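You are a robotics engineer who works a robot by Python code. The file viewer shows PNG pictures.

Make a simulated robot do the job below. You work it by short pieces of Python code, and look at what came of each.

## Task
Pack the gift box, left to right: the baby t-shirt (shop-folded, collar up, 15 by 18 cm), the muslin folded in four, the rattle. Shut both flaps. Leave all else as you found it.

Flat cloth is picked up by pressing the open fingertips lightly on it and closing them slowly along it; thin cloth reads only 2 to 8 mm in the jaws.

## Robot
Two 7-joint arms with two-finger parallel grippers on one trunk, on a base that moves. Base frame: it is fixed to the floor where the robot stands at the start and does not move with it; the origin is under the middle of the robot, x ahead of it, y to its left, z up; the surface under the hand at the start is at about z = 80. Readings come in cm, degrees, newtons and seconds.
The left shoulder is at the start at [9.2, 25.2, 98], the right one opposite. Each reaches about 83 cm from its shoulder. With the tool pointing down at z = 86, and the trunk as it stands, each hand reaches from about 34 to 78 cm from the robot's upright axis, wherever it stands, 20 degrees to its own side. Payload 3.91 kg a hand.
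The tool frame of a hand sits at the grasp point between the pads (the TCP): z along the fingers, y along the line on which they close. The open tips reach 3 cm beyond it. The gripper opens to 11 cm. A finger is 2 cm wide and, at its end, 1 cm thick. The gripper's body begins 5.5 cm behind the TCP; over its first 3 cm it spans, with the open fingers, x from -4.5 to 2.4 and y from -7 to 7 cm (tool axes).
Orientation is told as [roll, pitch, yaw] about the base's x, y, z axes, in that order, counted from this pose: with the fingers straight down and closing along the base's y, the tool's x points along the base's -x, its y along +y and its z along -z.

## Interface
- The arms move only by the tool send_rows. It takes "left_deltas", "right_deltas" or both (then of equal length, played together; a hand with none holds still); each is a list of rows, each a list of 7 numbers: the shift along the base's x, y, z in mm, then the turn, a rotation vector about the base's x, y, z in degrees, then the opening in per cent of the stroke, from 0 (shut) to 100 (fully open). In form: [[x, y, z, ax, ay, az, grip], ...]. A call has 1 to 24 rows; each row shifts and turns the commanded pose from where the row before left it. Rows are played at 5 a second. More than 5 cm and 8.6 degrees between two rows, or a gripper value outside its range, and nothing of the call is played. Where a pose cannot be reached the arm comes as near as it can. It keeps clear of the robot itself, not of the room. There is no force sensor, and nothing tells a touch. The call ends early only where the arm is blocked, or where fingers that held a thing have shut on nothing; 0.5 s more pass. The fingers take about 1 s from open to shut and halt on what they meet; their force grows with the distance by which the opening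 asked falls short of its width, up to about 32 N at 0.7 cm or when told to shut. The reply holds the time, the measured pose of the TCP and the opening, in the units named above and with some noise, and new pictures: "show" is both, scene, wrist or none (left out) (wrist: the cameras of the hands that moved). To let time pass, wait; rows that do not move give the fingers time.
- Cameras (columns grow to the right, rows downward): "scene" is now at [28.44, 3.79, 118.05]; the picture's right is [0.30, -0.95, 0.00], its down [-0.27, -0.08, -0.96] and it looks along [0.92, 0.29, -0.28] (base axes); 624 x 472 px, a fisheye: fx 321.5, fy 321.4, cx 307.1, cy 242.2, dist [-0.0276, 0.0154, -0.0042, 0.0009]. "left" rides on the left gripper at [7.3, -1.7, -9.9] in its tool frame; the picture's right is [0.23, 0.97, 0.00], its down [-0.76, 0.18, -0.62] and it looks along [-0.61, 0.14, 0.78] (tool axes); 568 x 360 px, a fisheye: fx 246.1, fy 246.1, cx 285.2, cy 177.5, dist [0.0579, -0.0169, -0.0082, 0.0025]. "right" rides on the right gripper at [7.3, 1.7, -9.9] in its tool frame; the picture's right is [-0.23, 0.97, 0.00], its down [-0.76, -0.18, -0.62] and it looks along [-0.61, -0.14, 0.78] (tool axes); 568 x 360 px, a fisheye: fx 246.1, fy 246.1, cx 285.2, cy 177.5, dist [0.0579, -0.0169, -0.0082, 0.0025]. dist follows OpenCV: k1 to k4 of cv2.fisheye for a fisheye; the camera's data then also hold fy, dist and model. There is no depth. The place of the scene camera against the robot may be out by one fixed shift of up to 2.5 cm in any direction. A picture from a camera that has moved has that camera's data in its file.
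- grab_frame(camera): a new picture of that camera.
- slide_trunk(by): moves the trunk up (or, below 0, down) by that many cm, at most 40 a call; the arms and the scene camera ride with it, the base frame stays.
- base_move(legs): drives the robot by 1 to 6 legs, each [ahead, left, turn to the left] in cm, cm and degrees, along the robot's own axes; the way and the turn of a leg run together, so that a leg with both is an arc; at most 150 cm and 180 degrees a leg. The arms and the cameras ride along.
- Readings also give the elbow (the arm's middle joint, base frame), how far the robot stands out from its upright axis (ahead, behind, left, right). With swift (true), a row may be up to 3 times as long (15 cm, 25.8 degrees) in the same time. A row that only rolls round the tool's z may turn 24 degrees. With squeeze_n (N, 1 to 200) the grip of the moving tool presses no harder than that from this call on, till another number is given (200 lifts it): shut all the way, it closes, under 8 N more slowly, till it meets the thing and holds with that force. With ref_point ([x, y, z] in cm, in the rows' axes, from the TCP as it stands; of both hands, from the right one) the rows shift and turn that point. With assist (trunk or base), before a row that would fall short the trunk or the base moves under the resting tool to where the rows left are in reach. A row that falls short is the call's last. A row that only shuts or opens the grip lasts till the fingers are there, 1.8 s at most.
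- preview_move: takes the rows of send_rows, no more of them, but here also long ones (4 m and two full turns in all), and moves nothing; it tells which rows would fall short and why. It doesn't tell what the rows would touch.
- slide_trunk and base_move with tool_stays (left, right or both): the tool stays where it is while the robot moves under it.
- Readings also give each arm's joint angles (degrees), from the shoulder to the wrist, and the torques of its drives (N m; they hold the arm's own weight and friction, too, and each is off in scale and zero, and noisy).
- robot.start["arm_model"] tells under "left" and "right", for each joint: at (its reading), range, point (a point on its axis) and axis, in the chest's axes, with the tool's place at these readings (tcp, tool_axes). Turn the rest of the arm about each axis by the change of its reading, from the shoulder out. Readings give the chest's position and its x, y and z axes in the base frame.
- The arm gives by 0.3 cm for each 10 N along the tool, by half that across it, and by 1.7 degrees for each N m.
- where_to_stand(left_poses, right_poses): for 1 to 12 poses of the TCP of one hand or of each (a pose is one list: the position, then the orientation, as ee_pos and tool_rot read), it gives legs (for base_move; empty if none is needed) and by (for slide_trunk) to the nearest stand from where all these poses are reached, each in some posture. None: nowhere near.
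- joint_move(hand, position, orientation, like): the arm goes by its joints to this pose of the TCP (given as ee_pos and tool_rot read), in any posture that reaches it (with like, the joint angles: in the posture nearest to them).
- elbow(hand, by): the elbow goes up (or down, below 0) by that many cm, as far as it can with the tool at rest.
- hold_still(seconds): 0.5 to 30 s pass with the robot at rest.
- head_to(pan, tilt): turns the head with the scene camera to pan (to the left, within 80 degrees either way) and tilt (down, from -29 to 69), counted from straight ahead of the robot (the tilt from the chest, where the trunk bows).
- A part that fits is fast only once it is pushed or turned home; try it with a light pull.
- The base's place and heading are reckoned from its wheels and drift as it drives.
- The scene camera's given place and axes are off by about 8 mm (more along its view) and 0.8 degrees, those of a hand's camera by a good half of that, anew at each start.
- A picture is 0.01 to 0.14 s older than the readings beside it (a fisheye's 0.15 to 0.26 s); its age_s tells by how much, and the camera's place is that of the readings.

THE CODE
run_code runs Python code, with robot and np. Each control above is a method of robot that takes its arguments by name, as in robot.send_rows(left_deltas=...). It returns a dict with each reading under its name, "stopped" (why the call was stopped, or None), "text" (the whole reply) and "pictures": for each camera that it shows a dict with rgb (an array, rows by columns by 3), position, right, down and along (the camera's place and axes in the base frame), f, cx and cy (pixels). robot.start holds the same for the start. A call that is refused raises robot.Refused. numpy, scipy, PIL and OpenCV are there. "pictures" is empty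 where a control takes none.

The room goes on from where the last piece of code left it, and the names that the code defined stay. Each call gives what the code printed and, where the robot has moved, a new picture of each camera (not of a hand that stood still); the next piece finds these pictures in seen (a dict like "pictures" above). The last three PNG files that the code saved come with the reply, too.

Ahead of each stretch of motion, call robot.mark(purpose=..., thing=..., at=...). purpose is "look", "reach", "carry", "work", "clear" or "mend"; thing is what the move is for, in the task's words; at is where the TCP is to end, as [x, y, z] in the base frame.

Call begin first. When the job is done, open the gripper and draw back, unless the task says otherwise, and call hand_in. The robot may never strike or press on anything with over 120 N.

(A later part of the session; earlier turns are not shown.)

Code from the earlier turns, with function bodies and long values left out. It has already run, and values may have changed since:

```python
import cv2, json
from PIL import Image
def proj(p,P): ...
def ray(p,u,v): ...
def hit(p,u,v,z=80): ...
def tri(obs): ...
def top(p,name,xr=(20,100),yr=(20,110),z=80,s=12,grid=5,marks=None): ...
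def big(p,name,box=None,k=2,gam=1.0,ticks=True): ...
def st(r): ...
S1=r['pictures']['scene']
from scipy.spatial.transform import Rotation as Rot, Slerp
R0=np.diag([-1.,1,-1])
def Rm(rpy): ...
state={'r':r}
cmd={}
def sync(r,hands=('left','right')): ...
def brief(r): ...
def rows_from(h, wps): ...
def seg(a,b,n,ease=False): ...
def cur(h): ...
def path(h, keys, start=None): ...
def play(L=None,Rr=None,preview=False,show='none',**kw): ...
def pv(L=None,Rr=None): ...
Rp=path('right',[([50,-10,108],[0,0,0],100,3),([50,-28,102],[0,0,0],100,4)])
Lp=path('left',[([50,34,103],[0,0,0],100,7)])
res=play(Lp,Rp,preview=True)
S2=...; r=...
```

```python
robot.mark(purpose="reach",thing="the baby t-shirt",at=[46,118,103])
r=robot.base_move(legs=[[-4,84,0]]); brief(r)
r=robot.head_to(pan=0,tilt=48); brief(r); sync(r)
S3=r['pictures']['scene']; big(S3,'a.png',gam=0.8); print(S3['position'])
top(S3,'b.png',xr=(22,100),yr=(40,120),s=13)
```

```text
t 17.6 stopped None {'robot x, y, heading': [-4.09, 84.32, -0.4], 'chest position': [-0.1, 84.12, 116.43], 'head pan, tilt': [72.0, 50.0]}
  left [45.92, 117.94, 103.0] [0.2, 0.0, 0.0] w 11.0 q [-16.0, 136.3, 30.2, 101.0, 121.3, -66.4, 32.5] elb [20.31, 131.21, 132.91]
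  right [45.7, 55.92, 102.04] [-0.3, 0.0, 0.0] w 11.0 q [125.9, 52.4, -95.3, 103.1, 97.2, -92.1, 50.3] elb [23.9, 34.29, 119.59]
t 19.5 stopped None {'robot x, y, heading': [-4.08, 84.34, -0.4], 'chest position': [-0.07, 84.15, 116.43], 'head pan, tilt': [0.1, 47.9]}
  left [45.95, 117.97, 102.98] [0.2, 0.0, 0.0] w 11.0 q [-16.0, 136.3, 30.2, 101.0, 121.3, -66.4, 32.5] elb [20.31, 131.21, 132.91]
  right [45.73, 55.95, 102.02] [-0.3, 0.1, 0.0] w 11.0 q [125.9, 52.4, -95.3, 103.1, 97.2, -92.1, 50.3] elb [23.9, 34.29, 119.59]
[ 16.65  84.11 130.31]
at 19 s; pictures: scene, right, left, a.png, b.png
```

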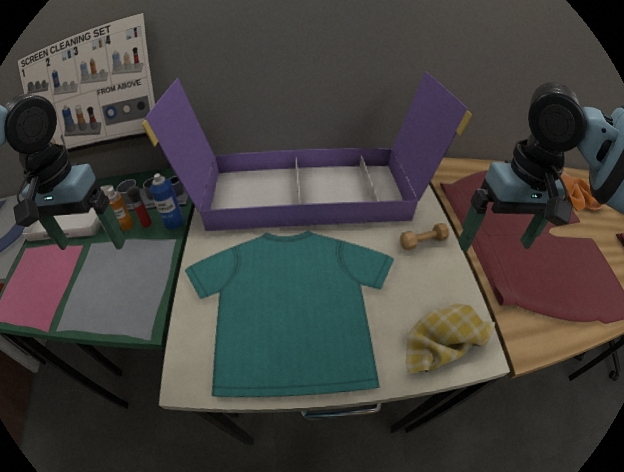

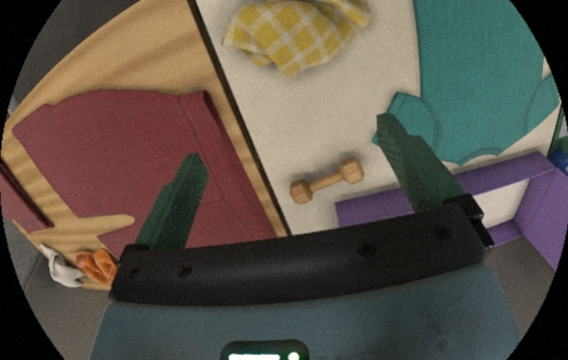

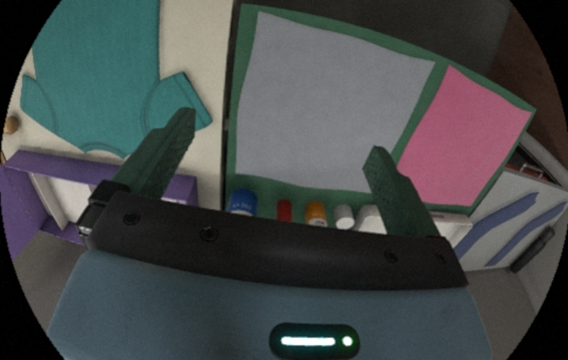

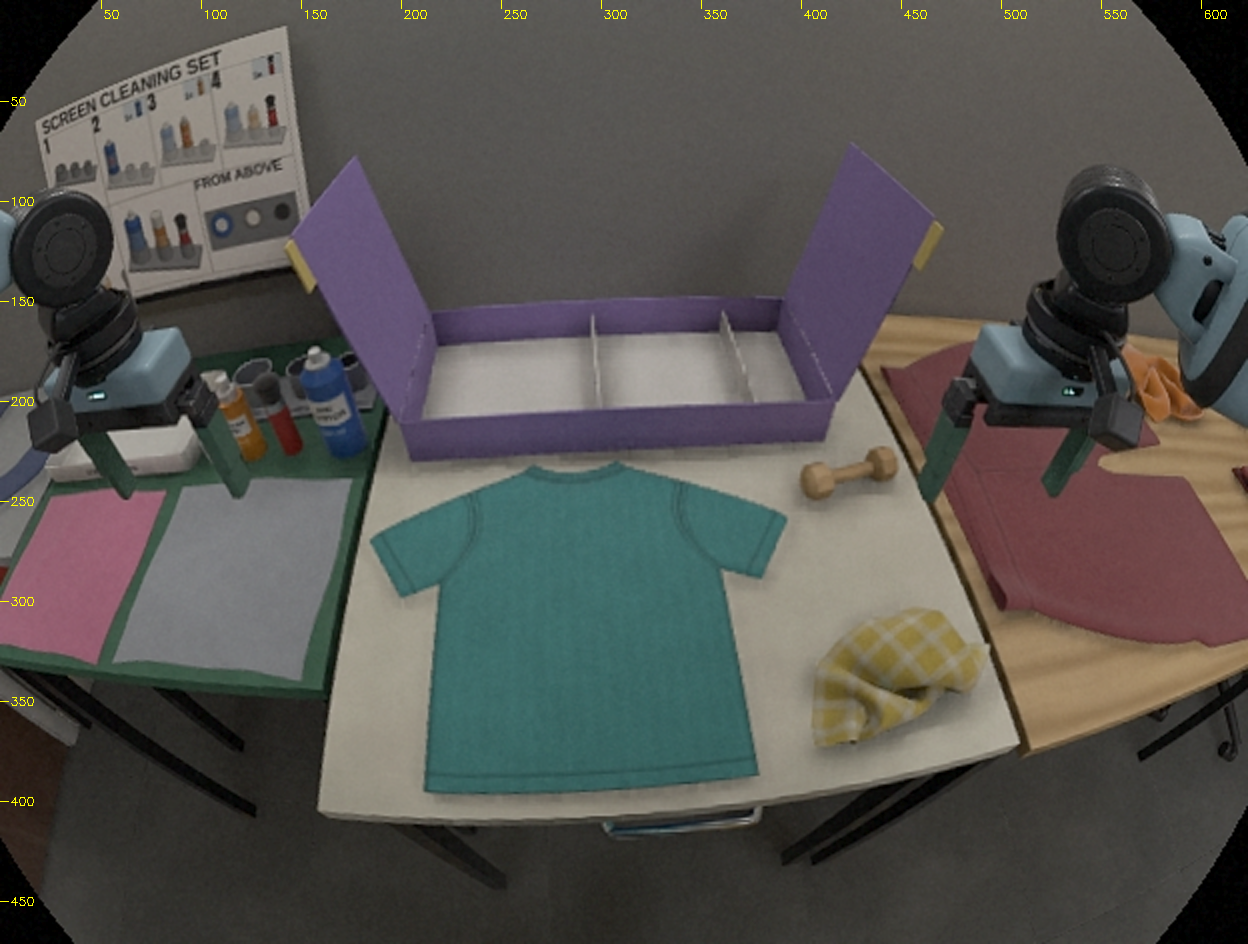

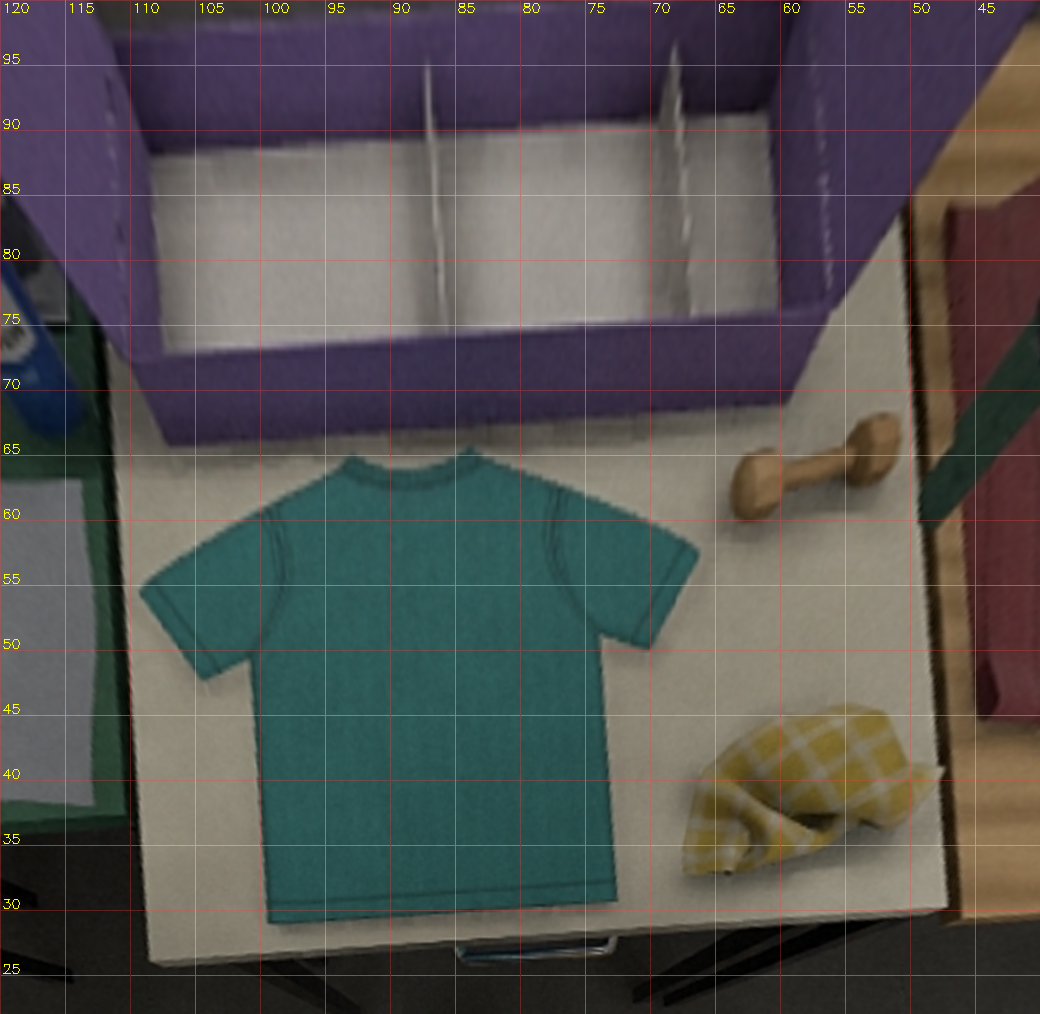

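```python
def avg(cam,n=6):
    ps=[robot.grab_frame(camera=cam) for i in range(n)]
    ps=[p['pictures'][cam] for p in ps]
    p=dict(ps[-1]); p['rgb']=np.mean([q['rgb'].astype(float) for q in ps],0).round().astype('u1'); return p
A={c:avg(c) for c in('scene','left','right')}
top(A['left'],'a.png',xr=(22,100),yr=(40,120),s=13)
top(A['right'],'b.png',xr=(22,100),yr=(40,120),s=13)
big(A['scene'],'c.png',box=(130,60,510,420),k=3,gam=0.8)
```

```text
at 19 s; pictures: a.png, b.png, c.png
```

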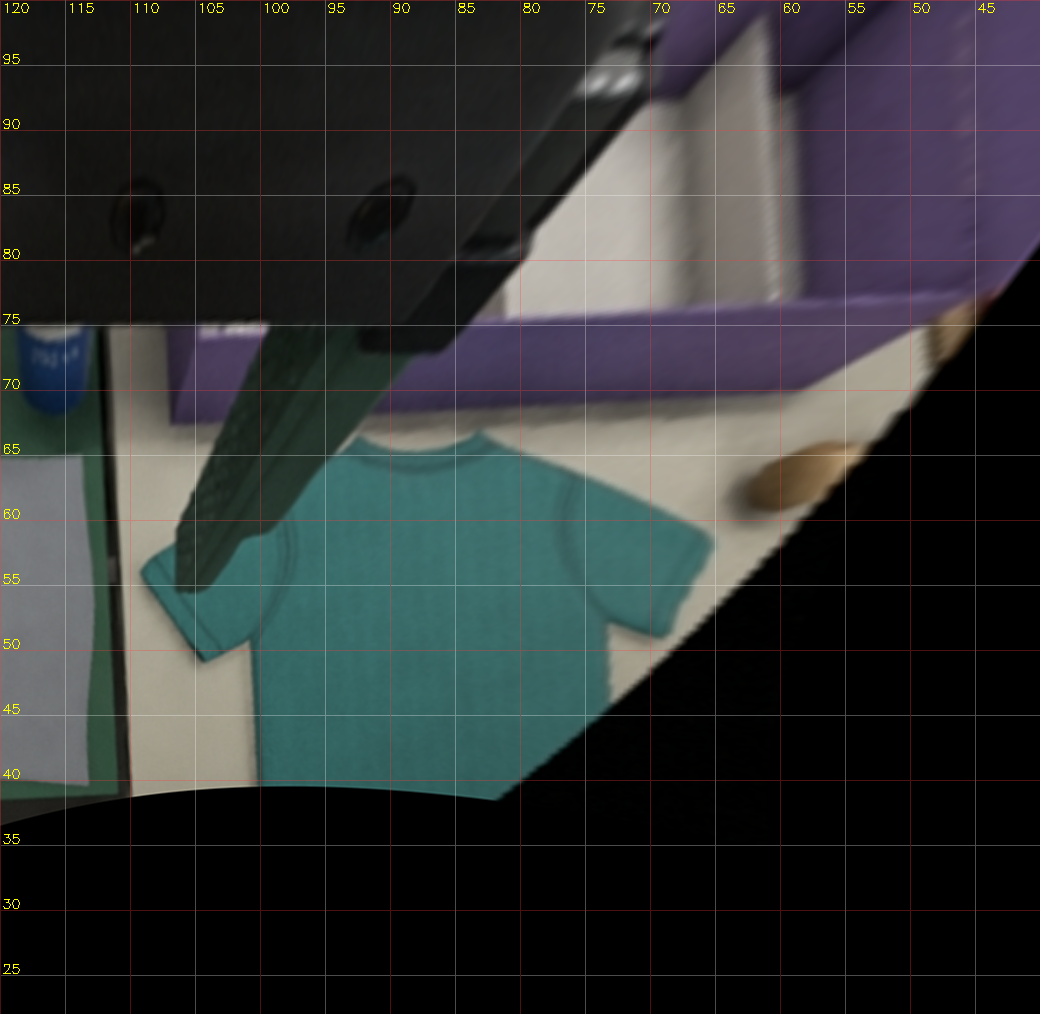

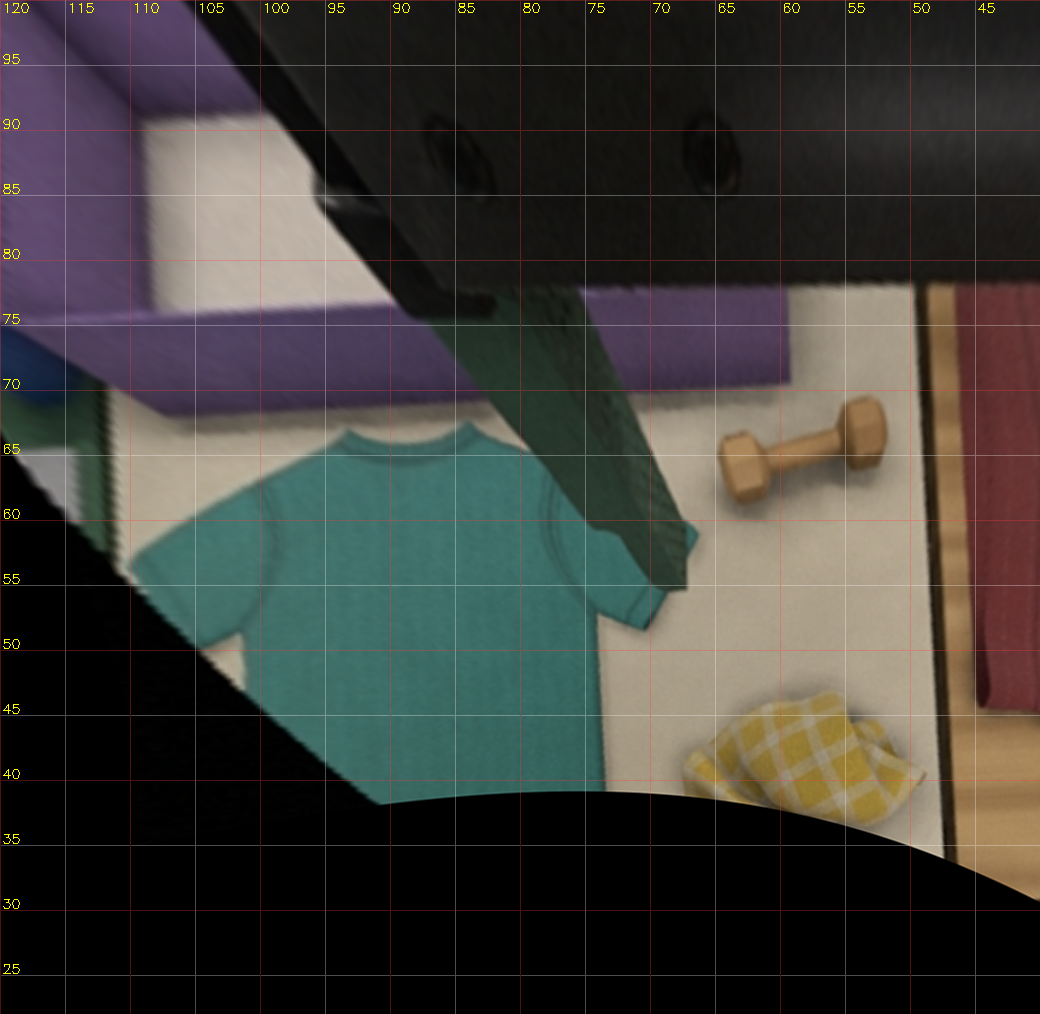

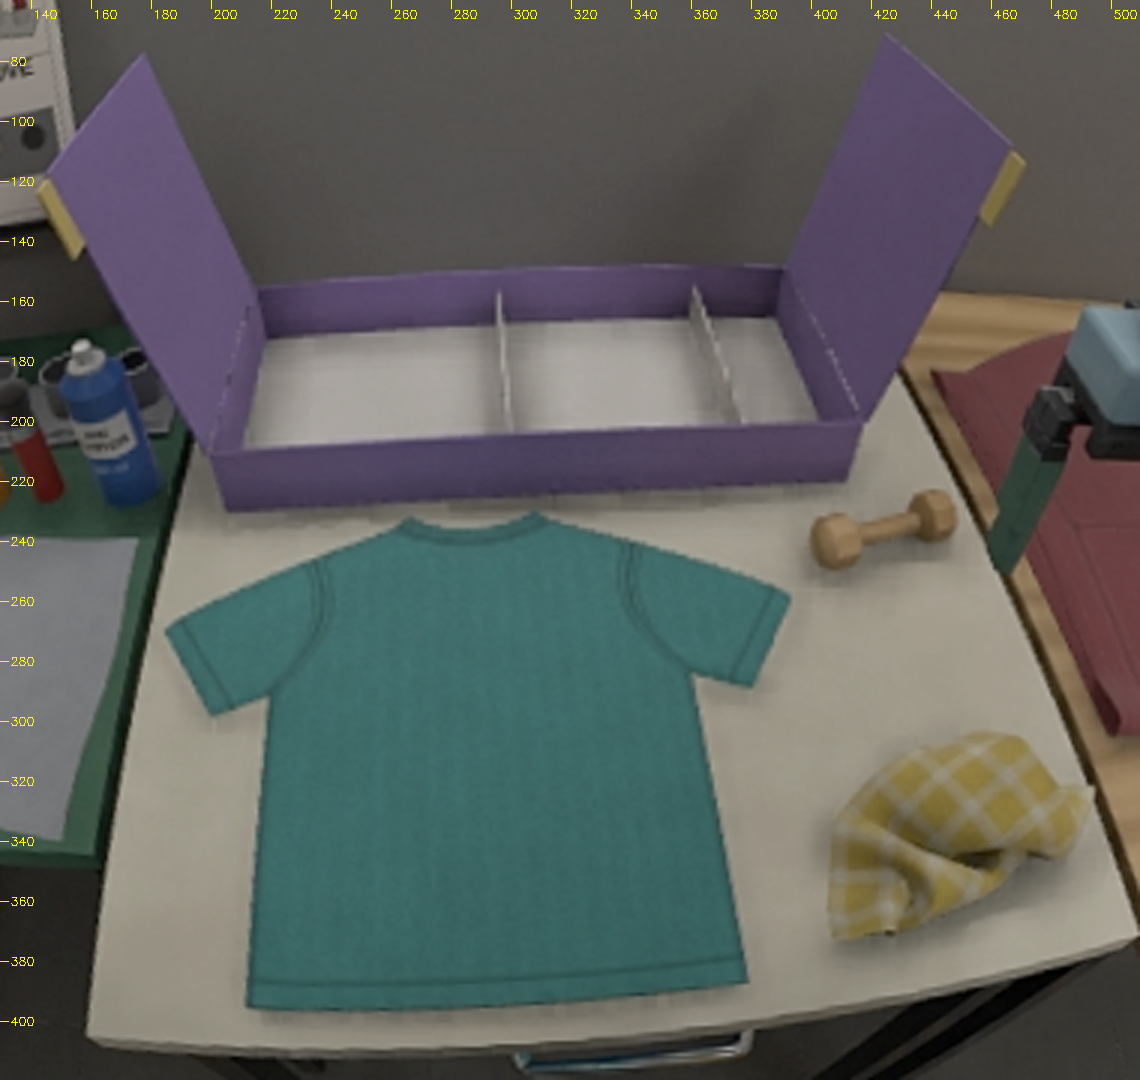

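```python
def toolR(rpy): return Rm(rpy).as_matrix()@R0
def tip_pts(r,h):
    Rt=toolR(r[h+'_tool_rot']); p=np.array(r[h+'_ee_pos']); w=r[h+'_gripper_width']/2
    return np.array([p+Rt@np.array([x,s*(w+y),3]) for s in(-1,1) for x,y in((-1,0),(1,0),(1,1),(-1,1))])
def crop_pts(p,pts,box,k=8,gam=0.6):
    c=cv2.resize(p['rgb'][box[1]:box[3],box[0]:box[2]],None,fx=k,fy=k,interpolation=cv2.INTER_CUBIC)
    c=(255*(c/255.)**gam).astype('u1')
    uv,_=proj(p,pts)
    for u,v in uv: cv2.drawMarker(c,(int((u-box[0]+.5)*k),int((v-box[1]+.5)*k)),(255,0,255),cv2.MARKER_CROSS,10,1)
    for u in range((box[0]//10+1)*10,box[2],10):
        x=int((u-box[0]+0.5)*k); cv2.line(c,(x,0),(x,8),(255,255,0),1); cv2.putText(c,str(u),(x+2,18),0,0.4,(255,255,0),1)
    for v in range((box[1]//10+1)*10,box[3],10):
        y=int((v-box[1]+0.5)*k); cv2.line(c,(0,y),(8,y),(255,255,0),1); cv2.putText(c,str(v),(10,y+4),0,0.4,(255,255,0),1)
    return c
rr=r
ims=[crop_pts(A['left'],tip_pts(rr,'left'),(150,90,220,160)),crop_pts(A['left'],tip_pts(rr,'left'),(345,125,415,195)),
     crop_pts(A['right'],tip_pts(rr,'right'),(155,135,225,205)),crop_pts(A['right'],tip_pts(rr,'right'),(355,95,425,165))]
Image.fromarray(np.vstack([np.hstack(ims[:2]),np.hstack(ims[2:])])).save('a.png')
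Image.fromarray(np.vstack([crop_pts(A['scene'],tip_pts(rr,'left'),(25,195,145,265)),crop_pts(A['scene'],tip_pts(rr,'right'),(445,195,565,265))])).save('b.png')
for poses in ([[79,98,84,0,0,0]],[[88,98,86,0,0,0]],[[88,98,86,0,-40,0]]):
    print(poses,robot.where_to_stand(left_poses=poses)['text'])
print(robot.where_to_stand(left_poses=[[88,103,90,0,-30,0]],right_poses=[[88,88,90,0,-30,0]])['text'])
```

```text
[[79, 98, 84, 0, 0, 0]] legs: [[15.0, -7.5, 0.0], [0.0, 0.0, -30.0]]
by: -10.0
[[88, 98, 86, 0, 0, 0]] legs: [[15.0, -7.5, 0.0], [0.0, 0.0, -60.0]]
by: -10.0
[[88, 98, 86, 0, -40, 0]] legs: [[15.0, -7.5, 0.0], [0.0, 0.0, -15.0]]
by: -10.0
legs: None
by: None
at 19 s; pictures: scene, a.png, b.png
```

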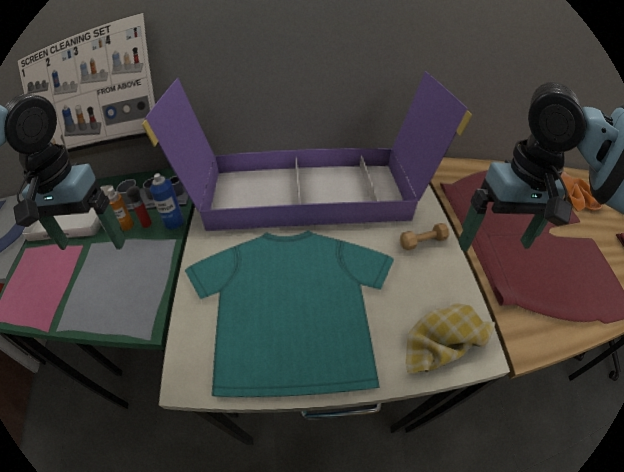

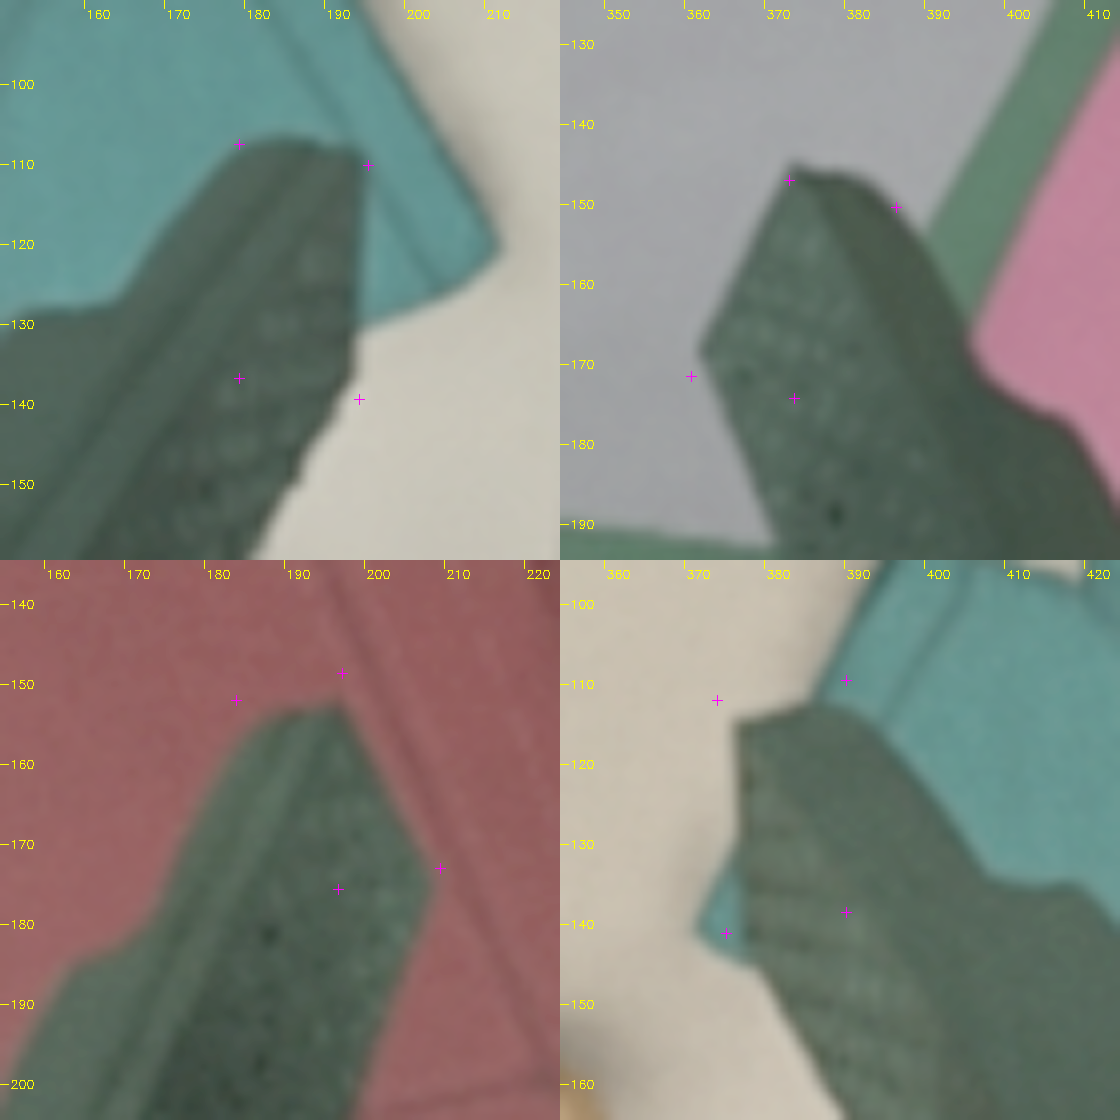

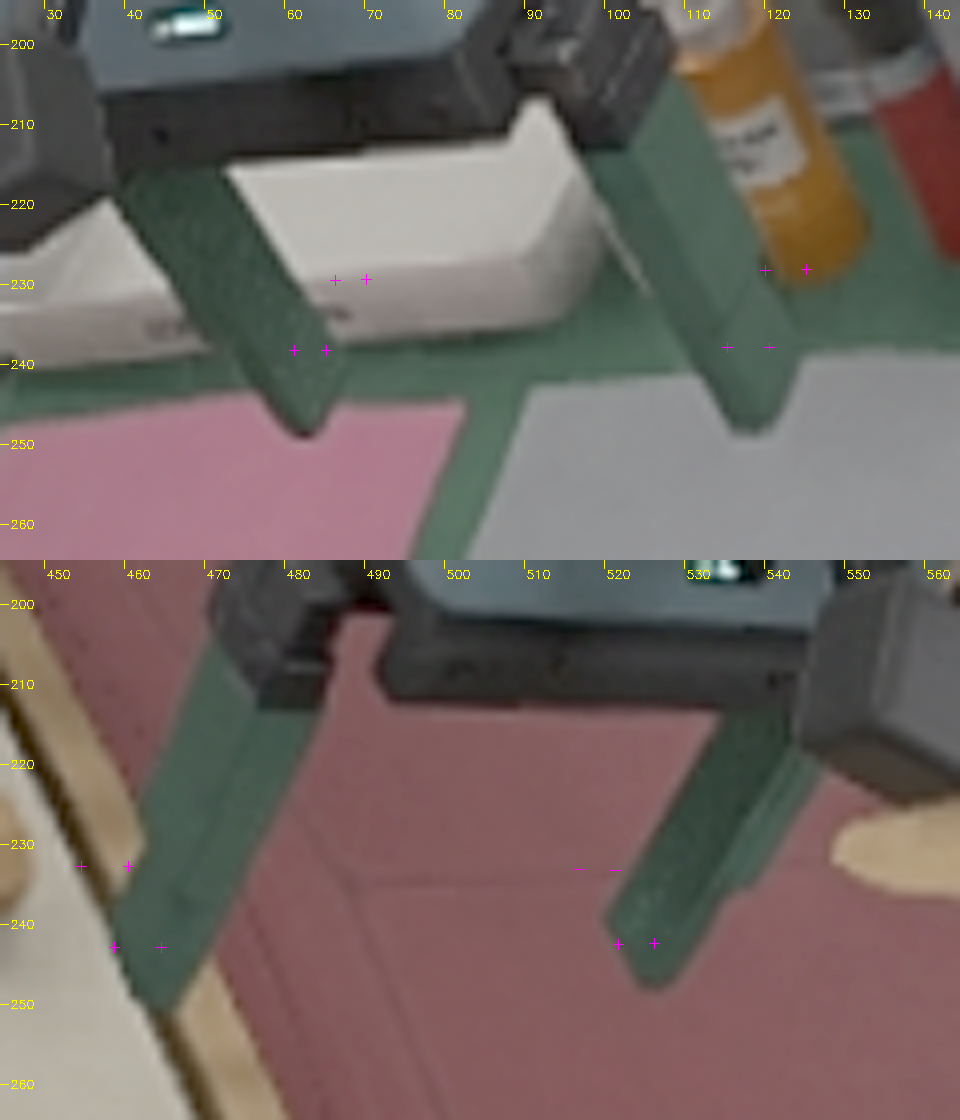

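```python
from scipy.optimize import least_squares
def px2w(c,r_): return np.array([100-r_/13,120-c/13,80.])
F={'scene':dict(cl=(352,456),cr=(471,448),tl=(139,593),ll=(204,681),al=(250,657),tr=(699,553),lr=(649,649),ar=(601,635),hl=(268,923),hr=(618,900)),
   'left':dict(cl=(358,436),cr=(480,431),tl=(140,571),ll=(204,662),al=(255,638),tr=(715,542),ar=(609,622),lr=(664,638)),
   'right':dict(cl=(347,428),cr=(470,421),tl=(130,567),al=(243,633),tr=(699,537),ar=(597,612),lr=(645,630))}
obs=[(c,k,proj(A[c],px2w(*v))[0]) for c in F for k,v in F[c].items()]
names=list(F['scene'])
def corr(p,d):
    M=np.array([p['right'],p['down'],p['along']]).T
    M2=M@Rot.from_rotvec(d[3:6],degrees=True).as_matrix()
    q=dict(p); q['position']=np.asarray(p['position'])+M@d[:3]; q['right'],q['down'],q['along']=M2.T; return q
TL=tip_pts(rr,'left'); TR=tip_pts(rr,'right')
tipobs=[('left',TL[1],(195.3,108.3)),('left',TL[0],(193.7,137)),('left',TL[5],(373.3,144.7)),('left',TL[4],(361.7,168.5)),
        ('right',TR[1],(196.8,151.8)),('right',TR[0],(208.6,175)),('right',TR[5],(376.2,114.5)),('right',TR[4],(377,143))]
sc=[('left',(TL[5]+TL[6])/2,(62.7,249)),('left',(TL[1]+TL[2])/2,(118.3,248.7)),('right',(TR[5]+TR[6])/2,(464,251)),('right',(TR[1]+TR[2])/2,(526.3,248.2))]
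def unpack(x): return dict(scene=x[0:6],left=x[6:12],right=x[12:18]),dict(left=x[18:21],right=x[21:24]),x[24],x[25:].reshape(-1,2)
def resid(x):
    D,H,z,P=unpack(x); C={c:corr(A[c],D[c]) for c in D}; out=[]
    for c,k,uv in obs:
        X=np.r_[P[names.index(k)],z]-(H[c] if c in H else 0); out+=list((proj(C[c],X)[0]-uv)/0.7)
    for c,X,uv in tipobs: out+=list((proj(C[c],X)[0]-uv)/1.0)
    for h,X,uv in sc: out+=list((proj(C['scene'],X+H[h])[0]-uv)/1.0)
    out+=list(D['scene'][:3]/1.3)+list(D['scene'][3:]/0.6)
    for h in H: out+=list(D[h][:3]/0.3)+list(D[h][3:]/0.35)+list(H[h]/0.22)
    return np.array(out)
x0=np.r_[np.zeros(24),80.4,np.concatenate([px2w(*F['scene'][k])[:2] for k in names])]
sol=least_squares(resid,x0); D,H,zs,P=unpack(sol.x)
cov=np.linalg.inv(sol.jac.T@sol.jac)
np.set_printoptions(precision=2,suppress=True,linewidth=160)
print(D,H,zs,'+-',np.sqrt(cov[24,24])); print(dict(zip(names,P.round(2).tolist()))); print(np.sqrt(np.mean(sol.fun**2)),np.abs(sol.fun).max())
SH=dict(zip(names,P))
def cam(c,n=6): return corr(avg(c,n),D[c])
```

```text
{'scene': array([-0.32, -1.23,  0.37,  0.07,  0.29,  0.65]), 'left': array([-0.03,  0.07,  0.06, -0.26,  0.16, -0.04]), 'right': array([-0.09, -0.17,  0.17, -0.01,  0.21,  0.11])} {'left': array([ 0.11, -0.03, -0.13]), 'right': array([-0.14,  0.02,  0.11])} 80.46843614839732 +- 0.2745803354125104
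{'cl': [66.45, 92.91], 'cr': [66.93, 83.63], 'tl': [56.08, 109.46], 'll': [49.25, 104.57], 'al': [51.02, 100.83], 'tr': [58.32, 66.2], 'lr': [51.14, 70.19], 'ar': [52.42, 73.88], 'hl': [30.45, 99.8], 'hr': [31.88, 72.79]}
0.47797578097586346 1.1225107828277359
at 19 s; pictures: none, as the robot has not moved
```

```python
O=(SH['hl']+SH['hr'])/2; eu=(SH['cl']+SH['cr'])/2-O; eu/=np.linalg.norm(eu); ev=np.array([-eu[1],eu[0]]); PHI=np.degrees(np.arctan2(eu[1],eu[0]))
def W(u,v,z): return np.r_[O+u*eu+v*ev,z]
def UV(P): return np.array([(np.asarray(P)[:2]-O)@eu,(np.asarray(P)[:2]-O)@ev])
print(PHI,{k:UV(v).round(1).tolist() for k,v in SH.items()})
def ori(yaw=0,roll=0,pitch=0,phi=None):
    # yaw about the fingers first, then lean about the shirt's u (roll) and v (pitch) axes
    return Rot.from_euler('z',PHI if phi is None else phi,degrees=True)*Rot.from_euler('y',pitch,degrees=True)*Rot.from_euler('x',roll,degrees=True)*Rot.from_euler('z',yaw,degrees=True)
def tcp(tip,R): return np.asarray(tip,float)+R.apply([0,0,3.])   # TCP from the fingertip point
def G(w): return w/11*100
def smooth(h,keys,n,start=None):
    # spline through key poses (pos,R,g), n rows, eased at the ends
    from scipy.interpolate import CubicSpline, PchipInterpolator
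    ks=[start or cur(h)]+[(np.array(k[0],float),k[1],k[2]) for k in keys]
    P=np.array([k[0] for k in ks]); d=np.linalg.norm(np.diff(P,axis=0),axis=1)
    a=np.array([(ks[i+1][1]*ks[i][1].inv()).magnitude()*57.3*0.55 for i in range(len(ks)-1)])
    t=np.r_[0,np.cumsum(np.maximum(np.maximum(d,a),0.3))]; t/=t[-1]
    f=PchipInterpolator(t,P); sl=Slerp(t,Rot.concatenate([k[1] for k in ks])); out=[]
    for i in range(1,n+1):
        s=i/n; s=min(1,0.6*s+0.4*(3*s*s-2*s**3))
        out.append((f(s),sl(s),float(np.interp(s,t,[k[2] for k in ks]))))
    return out
RLs=ori(32.4); RRs=ori(0)
Lp=smooth('left',[(tcp(W(23.97,17.3,82.5),RLs),RLs,G(3.5))],14)
Rp=smooth('right',[([40,80,96],ori(0),G(7)),(tcp(W(2,11.4,82.5),RRs),RRs,G(3.0))],14)
pv(Lp,Rp)
for roll in(25,35,45):
    RLe=ori(-32.4,roll); RRe=ori(0,roll)
    L2=[Lp[6],Lp[-1]]+path('left',[(tcp(W(24.9,7.5,88),ori(0,roll/2)),ori(0,roll/2),0,4),(tcp(W(24.9,-0.2,81.5),RLe),RLe,0,4)],start=Lp[-1])
    R2=[Rp[6],Rp[-1]]+path('right',[(tcp(W(2,7.5,83),ori(0,roll/2)),ori(0,roll/2),0,4),(tcp(W(2,5.5,81.5),RRe),RRe,0,4)],start=Rp[-1])
    print(roll,RLe.apply([0,0,-1])); pv(L2,R2)
```

```text
3.182524774855556 {'cl': [35.6, 4.6], 'cr': [35.6, -4.6], 'tl': [26.2, 21.7], 'll': [19.1, 17.2], 'al': [20.6, 13.4], 'tr': [26.0, -21.6], 'lr': [19.1, -17.2], 'ar': [20.5, -13.6], 'hl': [0.0, 13.5], 'hr': [-0.0, -13.5]}
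left hand would fall short: row 14 (row 14: joint 1, 2 at its end (1 is at the shoulder); short by 1.2 cm and 2.0 degrees; another posture of the arm reaches the last pose; with assist the robot looks for a place from which the rows are in reach)
25 [-0.02  0.42 -0.91]
left hand would fall short: row 2, 3, 4, 5, 6, 7, 8, 9, 10 (row 2: joint 1, 2 at its end (1 is at the shoulder); short by 1.3 cm and 2.0 degrees; the last pose is in reach with the trunk moved by -5.0 cm; with assist the robot looks for a place from which the rows are in reach)
35 [-0.03  0.57 -0.82]
left hand would fall short: row 2, 3, 4, 5, 6, 7, 8, 9, 10 (row 2: joint 1, 2 at its end (1 is at the shoulder); short by 1.3 cm and 2.0 degrees; no clear posture reaches the last pose from here; it does with the base 10.0 cm ahead and 0.0 to the left; it does with the tool turned by [-15.0, -22.0, -14.0] degrees about the base axes; with assist the robot looks for a place from which the rows are in reach)
45 [-0.04  0.71 -0.71]
left hand would fall short: row 2, 3, 4, 5, 6, 7, 8, 9, 10 (row 2: joint 1, 2 at its end (1 is at the shoulder); short by 1.3 cm and 2.0 degrees; no clear posture reaches the last pose from here; it does with the base 7.1 cm ahead and -7.1 to the left; it does with the tool turned by [-15.0, -19.0, -18.0] degrees about the base axes; with assist the robot looks for a place from which the rows are in reach)
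at 19 s; pictures: scene
```

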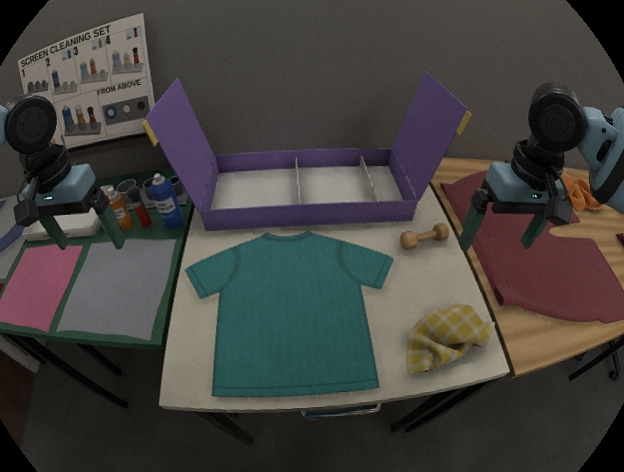

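```python
AM=robot.start['arm_model']
def rotm(a,t):
    a=np.asarray(a,float); a=a/np.linalg.norm(a); K=np.array([[0,-a[2],a[1]],[a[2],0,-a[0]],[-a[1],a[0],0]]); return np.eye(3)+np.sin(t)*K+(1-np.cos(t))*K@K
def fk(h,q,chest):
    m=AM[h]; Rr=np.eye(3); t=np.zeros(3); pts=[]; axs=[]
    for i in range(7):
        p=np.array(m['point'][i]); a=np.array(m['axis'][i]); pts.append(Rr@p+t); axs.append(Rr@a)
        Q=rotm(a,np.radians(q[i]-m['at'][i])); t=Rr@(p-Q@p)+t; Rr=Rr@Q
    cp,cR=chest
    P=cR@(Rr@np.array(m['tcp'])+t)+cp; Rt=cR@Rr@np.array(m['tool_axes']).T
    return P,Rt,np.array(pts)@cR.T+cp,np.array(axs)@cR.T
def chest_of(r): return np.array(r['chest position']),np.array(r['chest axes']).T
def jac(h,q,chest):
    P,Rt,pts,axs=fk(h,q,chest); return np.vstack([np.cross(axs,P-pts).T,axs.T]),P,Rt
def ik(h,P,R,chest,q0,it=60,mid=0.15):
    rg=np.array(AM[h]['range']); q=np.array(q0,float); Rd=R.as_matrix()@R0
    for i in range(it):
        J,p,Rt=jac(h,q,chest); e=np.r_[P-p,Rot.from_matrix(Rd@Rt.T).as_rotvec()*20]; J=J.copy(); J[3:]*=20
        Jp=J.T@np.linalg.inv(J@J.T+1.0*np.eye(6)); n=np.linalg.norm(e)
        dq=Jp@(e*min(1,8/max(n,1e-9)))
        mg=np.minimum(q-rg[:,0],rg[:,1]-q); g=-np.sign(q-rg.mean(1))*np.clip(30-mg,0,30)/30
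        if i<it-8: dq+= (np.eye(7)-np.linalg.pinv(J)@J)@g*mid*0.3
        q=np.clip(q+np.degrees(dq),rg[:,0],rg[:,1])
    J,p,Rt=jac(h,q,chest); err=np.linalg.norm(P-p); ea=np.degrees(Rot.from_matrix(Rd@Rt.T).magnitude())
    return q,err,ea,np.min(np.minimum(q-rg[:,0],rg[:,1]-q))
ch=chest_of(r)
for h in('left','right'):
    P,Rt,pts,ax=fk(h,r[h+'_joint angles'],ch); print(h,P,r[h+'_ee_pos']); print(pts)
def ikall(h,P,R,chest,n=14,show=True):
    rg=np.array(AM[h]['range']); rs=np.random.RandomState(0); out=[]
    for i in range(n):
        q,e,ea,m=ik(h,np.array(P,float),R,chest,rs.uniform(rg[:,0]*0.8,rg[:,1]*0.8),it=70)
        if e<0.3 and ea<1: out.append((m,q,fk(h,q,chest)[2][3]))
    out.sort(key=lambda t:-t[0])
    if show:
        for m,q,el in out[:show if show is not True else 6]: print('  margin %.0f'%m,q.round(0),'elbow',el.round(0))
    return out
print('L grasp'); o=ikall('left',tcp(W(23.97,17.3,80.3),RLs),RLs,ch)
RLe=ori(-32.4,30)
print('L end'); o=ikall('left',tcp(W(24.9,-0.2,81.5),RLe),RLe,ch)
```

```text
left [ 45.96 117.96 102.94] [45.95, 117.97, 102.98]
[[  1.81 102.34 115.59]
 [  1.84 109.34 115.59]
 [  6.59 116.23 121.05]
 [ 20.32 131.17 132.86]
 [ 29.82 128.16 130.35]
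 [ 45.96 117.88 121.95]
 [ 45.95 117.9  116.44]]
right [ 45.73  55.93 101.98] [45.73, 55.95, 102.02]
[[  1.67  65.94 115.59]
 [  1.65  58.94 115.59]
 [  7.6   51.01 116.75]
 [ 23.86  34.32 119.64]
 [ 32.43  39.96 120.33]
 [ 45.77  56.02 120.99]
 [ 45.75  56.   115.49]]
L grasp
  margin 31 [  97.   32.  -83.   76. -104.   84. -100.] elbow [ 30. 124. 107.]
  margin 25 [ 119.   27. -122.   76.  -78.   62.  -99.] elbow [ 33. 122. 116.]
  margin 18 [  82.   27.  -56.   76. -123.   97. -106.] elbow [ 29. 122. 100.]
  margin 17 [  81.   26.  -55.   76. -124.   98. -106.] elbow [ 28. 122. 100.]
  margin 14 [  78.   24.  -50.   76.   52. -101.   72.] elbow [ 28. 121.  98.]
  margin 3 [  67.  -20.   20.   76.  -30. -111.   21.] elbow [25. 99. 94.]
L end
at 19 s; pictures: none, as the robot has not moved
```

```python
def chest_at(bx,by,hd,z):
    t=(z-99.24)/(116.42-99.24); dx=7.87+t*(4.38-7.87); pit=36.8+t*(24.9-36.8)
    Rz=Rot.from_euler('z',hd,degrees=True).as_matrix()
    return np.array([bx,by,0])+Rz@np.array([dx,0,z]), Rz@Rot.from_euler('y',pit,degrees=True).as_matrix()
print(chest_at(-4.08,84.34,-0.4,116.43),ch)
QN=[115,35,-100,90,85,-85,60]
def poses_side(sg,roll=30):
    far=[(tcp(W(23.97,17.3*sg,80.3),ori(32.4*sg)),ori(32.4*sg)),(tcp(W(24.9,7.5*sg,88),ori(0,roll/2*sg)),ori(0,roll/2*sg)),(tcp(W(24.9,-0.2*sg,81.5),ori(-32.4*sg,roll*sg)),ori(-32.4*sg,roll*sg))]
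    near=[(tcp(W(2,11.4*sg,80.3),ori(0)),ori(0)),(tcp(W(2,5.5*sg,81.5),ori(0,roll*sg)),ori(0,roll*sg))]
    return far,near
def chk(h,ps,chest,q0=QN,v=False):
    q=q0; out=[]
    for P_,R_ in ps:
        q,e,ea,m=ik(h,P_,R_,chest,q); out.append(round(m) if e<0.3 and ea<1 else -round(e,1))
        if v: print('   ',h,q.round(0),fk(h,q,chest)[2][3].round(0))
    return out
for bx in(0,3,6):
    for z in(116,110,104):
        c=chest_at(bx,86,0,z); f,n=poses_side(1); f2,n2=poses_side(-1)
        print(bx,z,chk('left',f,c),chk('right',n,c),chk('right',f2,c),chk('left',n2,c))
```

```text
(array([  0.3 ,  84.31, 116.43]), array([[ 0.91,  0.01,  0.42],
       [-0.01,  1.  , -0.  ],
       [-0.42,  0.  ,  0.91]])) (array([ -0.07,  84.15, 116.43]), array([[ 0.91,  0.  ,  0.42],
       [-0.  ,  1.  , -0.  ],
       [-0.42,  0.  ,  0.91]]))
0 116 [39, 26, 4] [16, 23] [39, 26, np.float64(-2.6)] [18, 21]
0 110 [33, 24, 8] [16, 17] [33, 24, 3] [18, 15]
0 104 [28, 21, 10] [15, 13] [28, 22, 5] [17, 11]
3 116 [39, 27, 9] [15, 18] [39, 27, 3] [17, 17]
3 110 [33, 24, 11] [14, 12] [33, 25, 6] [16, 10]
3 104 [28, 22, 12] [14, 8] [29, 22, 7] [16, 6]
6 116 [39, 27, 12] [14, 14] [39, 27, 6] [16, 12]
6 110 [33, 25, 13] [13, 8] [33, 25, 8] [15, 6]
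6 104 [28, 22, 14] [12, 4] [29, 22, 9] [14, 2]
at 19 s; pictures: none, as the robot has not moved
```

```python
sh=np.array([-7.6,-2.2,0])
f,n=poses_side(1); f2,n2=poses_side(-1)
def pvp(h,ps,sh=np.zeros(3)):
    w=[(P_+sh,R_,30) for P_,R_ in ps]; res=robot.preview_move(**{h+'_deltas':rows_from(h,w)}); print(h,res['text'])
pvp('right',[(np.array([46,85,96.]),ori(0))]+n,sh)
pvp('right',f2,sh)
c=chest_at(3.5,86.5,0,116.4)
chk('left',f,c,v=True); chk('right',n,c,v=True)
q1,e,ea,m=ik('left',np.array([52,110,100.]),ori(20),c,QN); print(q1,e,m)
q0=np.array(r['left_joint angles'])
for t in np.linspace(0,1,11):
    P_,Rt,pts,_=fk('left',q0*(1-t)+q1*t,c); print(P_.round(0),Rt[:,2].round(2),pts[3].round(0))
```

```text
right every row is in reach
right every row is in reach
    left [ 106.   37. -101.   97.   81.  -75.   97.] [ 38. 130. 111.]
    left [ 120.   13. -108.   84.   92.  -88.   73.] [ 43. 116. 117.]
    left [ 110.  -15. -117.   50.   92.  -95.   36.] [ 41. 101. 112.]
    right [  98.   -7. -100.  102.   72.  -86.  108.] [ 41.  68. 106.]
    right [ 92.  24. -99. 126.  56. -59. 103.] [ 39.  51. 103.]
[126.    48.66 -98.24 108.12  96.98 -87.86  81.98] 2.842170943040401e-14 27.142938527707727
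[ 54. 120. 103.] [ 0.  0. -1.] [ 28. 134. 133.]
[ 51. 130. 106.] [ 0.06  0.02 -1.  ] [ 22. 138. 133.]
[ 48. 136. 106.] [ 0.08 -0.03 -1.  ] [ 16. 141. 131.]
[ 45. 139. 103.] [ 0.1  -0.11 -0.99] [ 12. 143. 127.]
[ 43. 138. 100.] [ 0.1  -0.22 -0.97] [ 11. 145. 122.]
[ 44. 135.  96.] [ 0.08 -0.33 -0.94] [ 12. 145. 117.]
[ 46. 129.  95.] [ 0.04 -0.4  -0.92] [ 15. 145. 113.]
[ 48. 123.  94.] [-0.02 -0.41 -0.91] [ 20. 143. 111.]
[ 50. 117.  95.] [-0.06 -0.34 -0.94] [ 25. 141. 112.]
[ 51. 113.  97.] [-0.06 -0.2  -0.98] [ 30. 138. 115.]
[ 52. 110. 100.] [-0. -0. -1.] [ 34. 135. 120.]
at 19 s; pictures: scene
```

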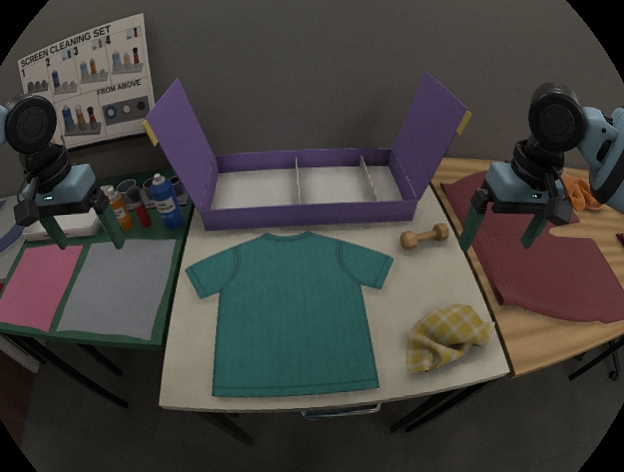

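```python
robot.mark(purpose="reach",thing="the baby t-shirt's left sleeve",at=[52,110,100])
r=robot.base_move(legs=[[7.5,2.2,0.4]]); brief(r)
r=robot.joint_move(hand='left',position=[52,109,99],orientation=[0,0,25],like=q1.round(1).tolist()); brief(r); sync(r)
B={c:cam(c) for c in('scene','left','right')}
top(B['scene'],'a.png',xr=(22,100),yr=(40,120),s=13,z=80.45,marks=list(SH.values()))
top(B['left'],'b.png',xr=(40,75),yr=(80,120),s=24,z=80.45,marks=list(SH.values()))
top(B['right'],'c.png',xr=(40,75),yr=(50,90),s=24,z=80.45,marks=list(SH.values()))
```

```text
t 21.1 stopped None {'robot x, y, heading': [2.98, 86.07, 0.2], 'chest position': [7.3, 86.35, 116.44], 'head pan, tilt': [0.1, 47.9]}
  left [53.1, 120.45, 103.01] [0.2, 0.0, 0.3] w 11.0 q [-16.0, 136.3, 30.2, 101.0, 121.3, -66.4, 32.5] elb [27.4, 133.5, 132.9]
  right [53.28, 58.46, 102.05] [-0.3, 0.0, 0.4] w 11.0 q [125.9, 52.4, -95.3, 103.1, 97.2, -92.1, 50.3] elb [31.59, 36.7, 119.7]
t 26.9 stopped None {'robot x, y, heading': [3.01, 86.08, 0.2], 'chest position': [7.41, 86.37, 116.36], 'head pan, tilt': [0.1, 47.9]}
  left [52.07, 109.04, 98.97] [0.1, 0.2, 25.2] w 11.0 q [121.7, 46.9, -94.4, 106.5, 94.7, -89.3, 84.4] elb [33.91, 133.9, 118.2]
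  right [53.35, 58.48, 102.04] [-0.3, 0.1, 0.4] w 11.0 q [126.1, 52.4, -95.2, 103.2, 97.2, -92.2, 50.4] elb [31.6, 36.69, 119.59]
at 27 s; pictures: scene, right, left, a.png, b.png, c.png
```

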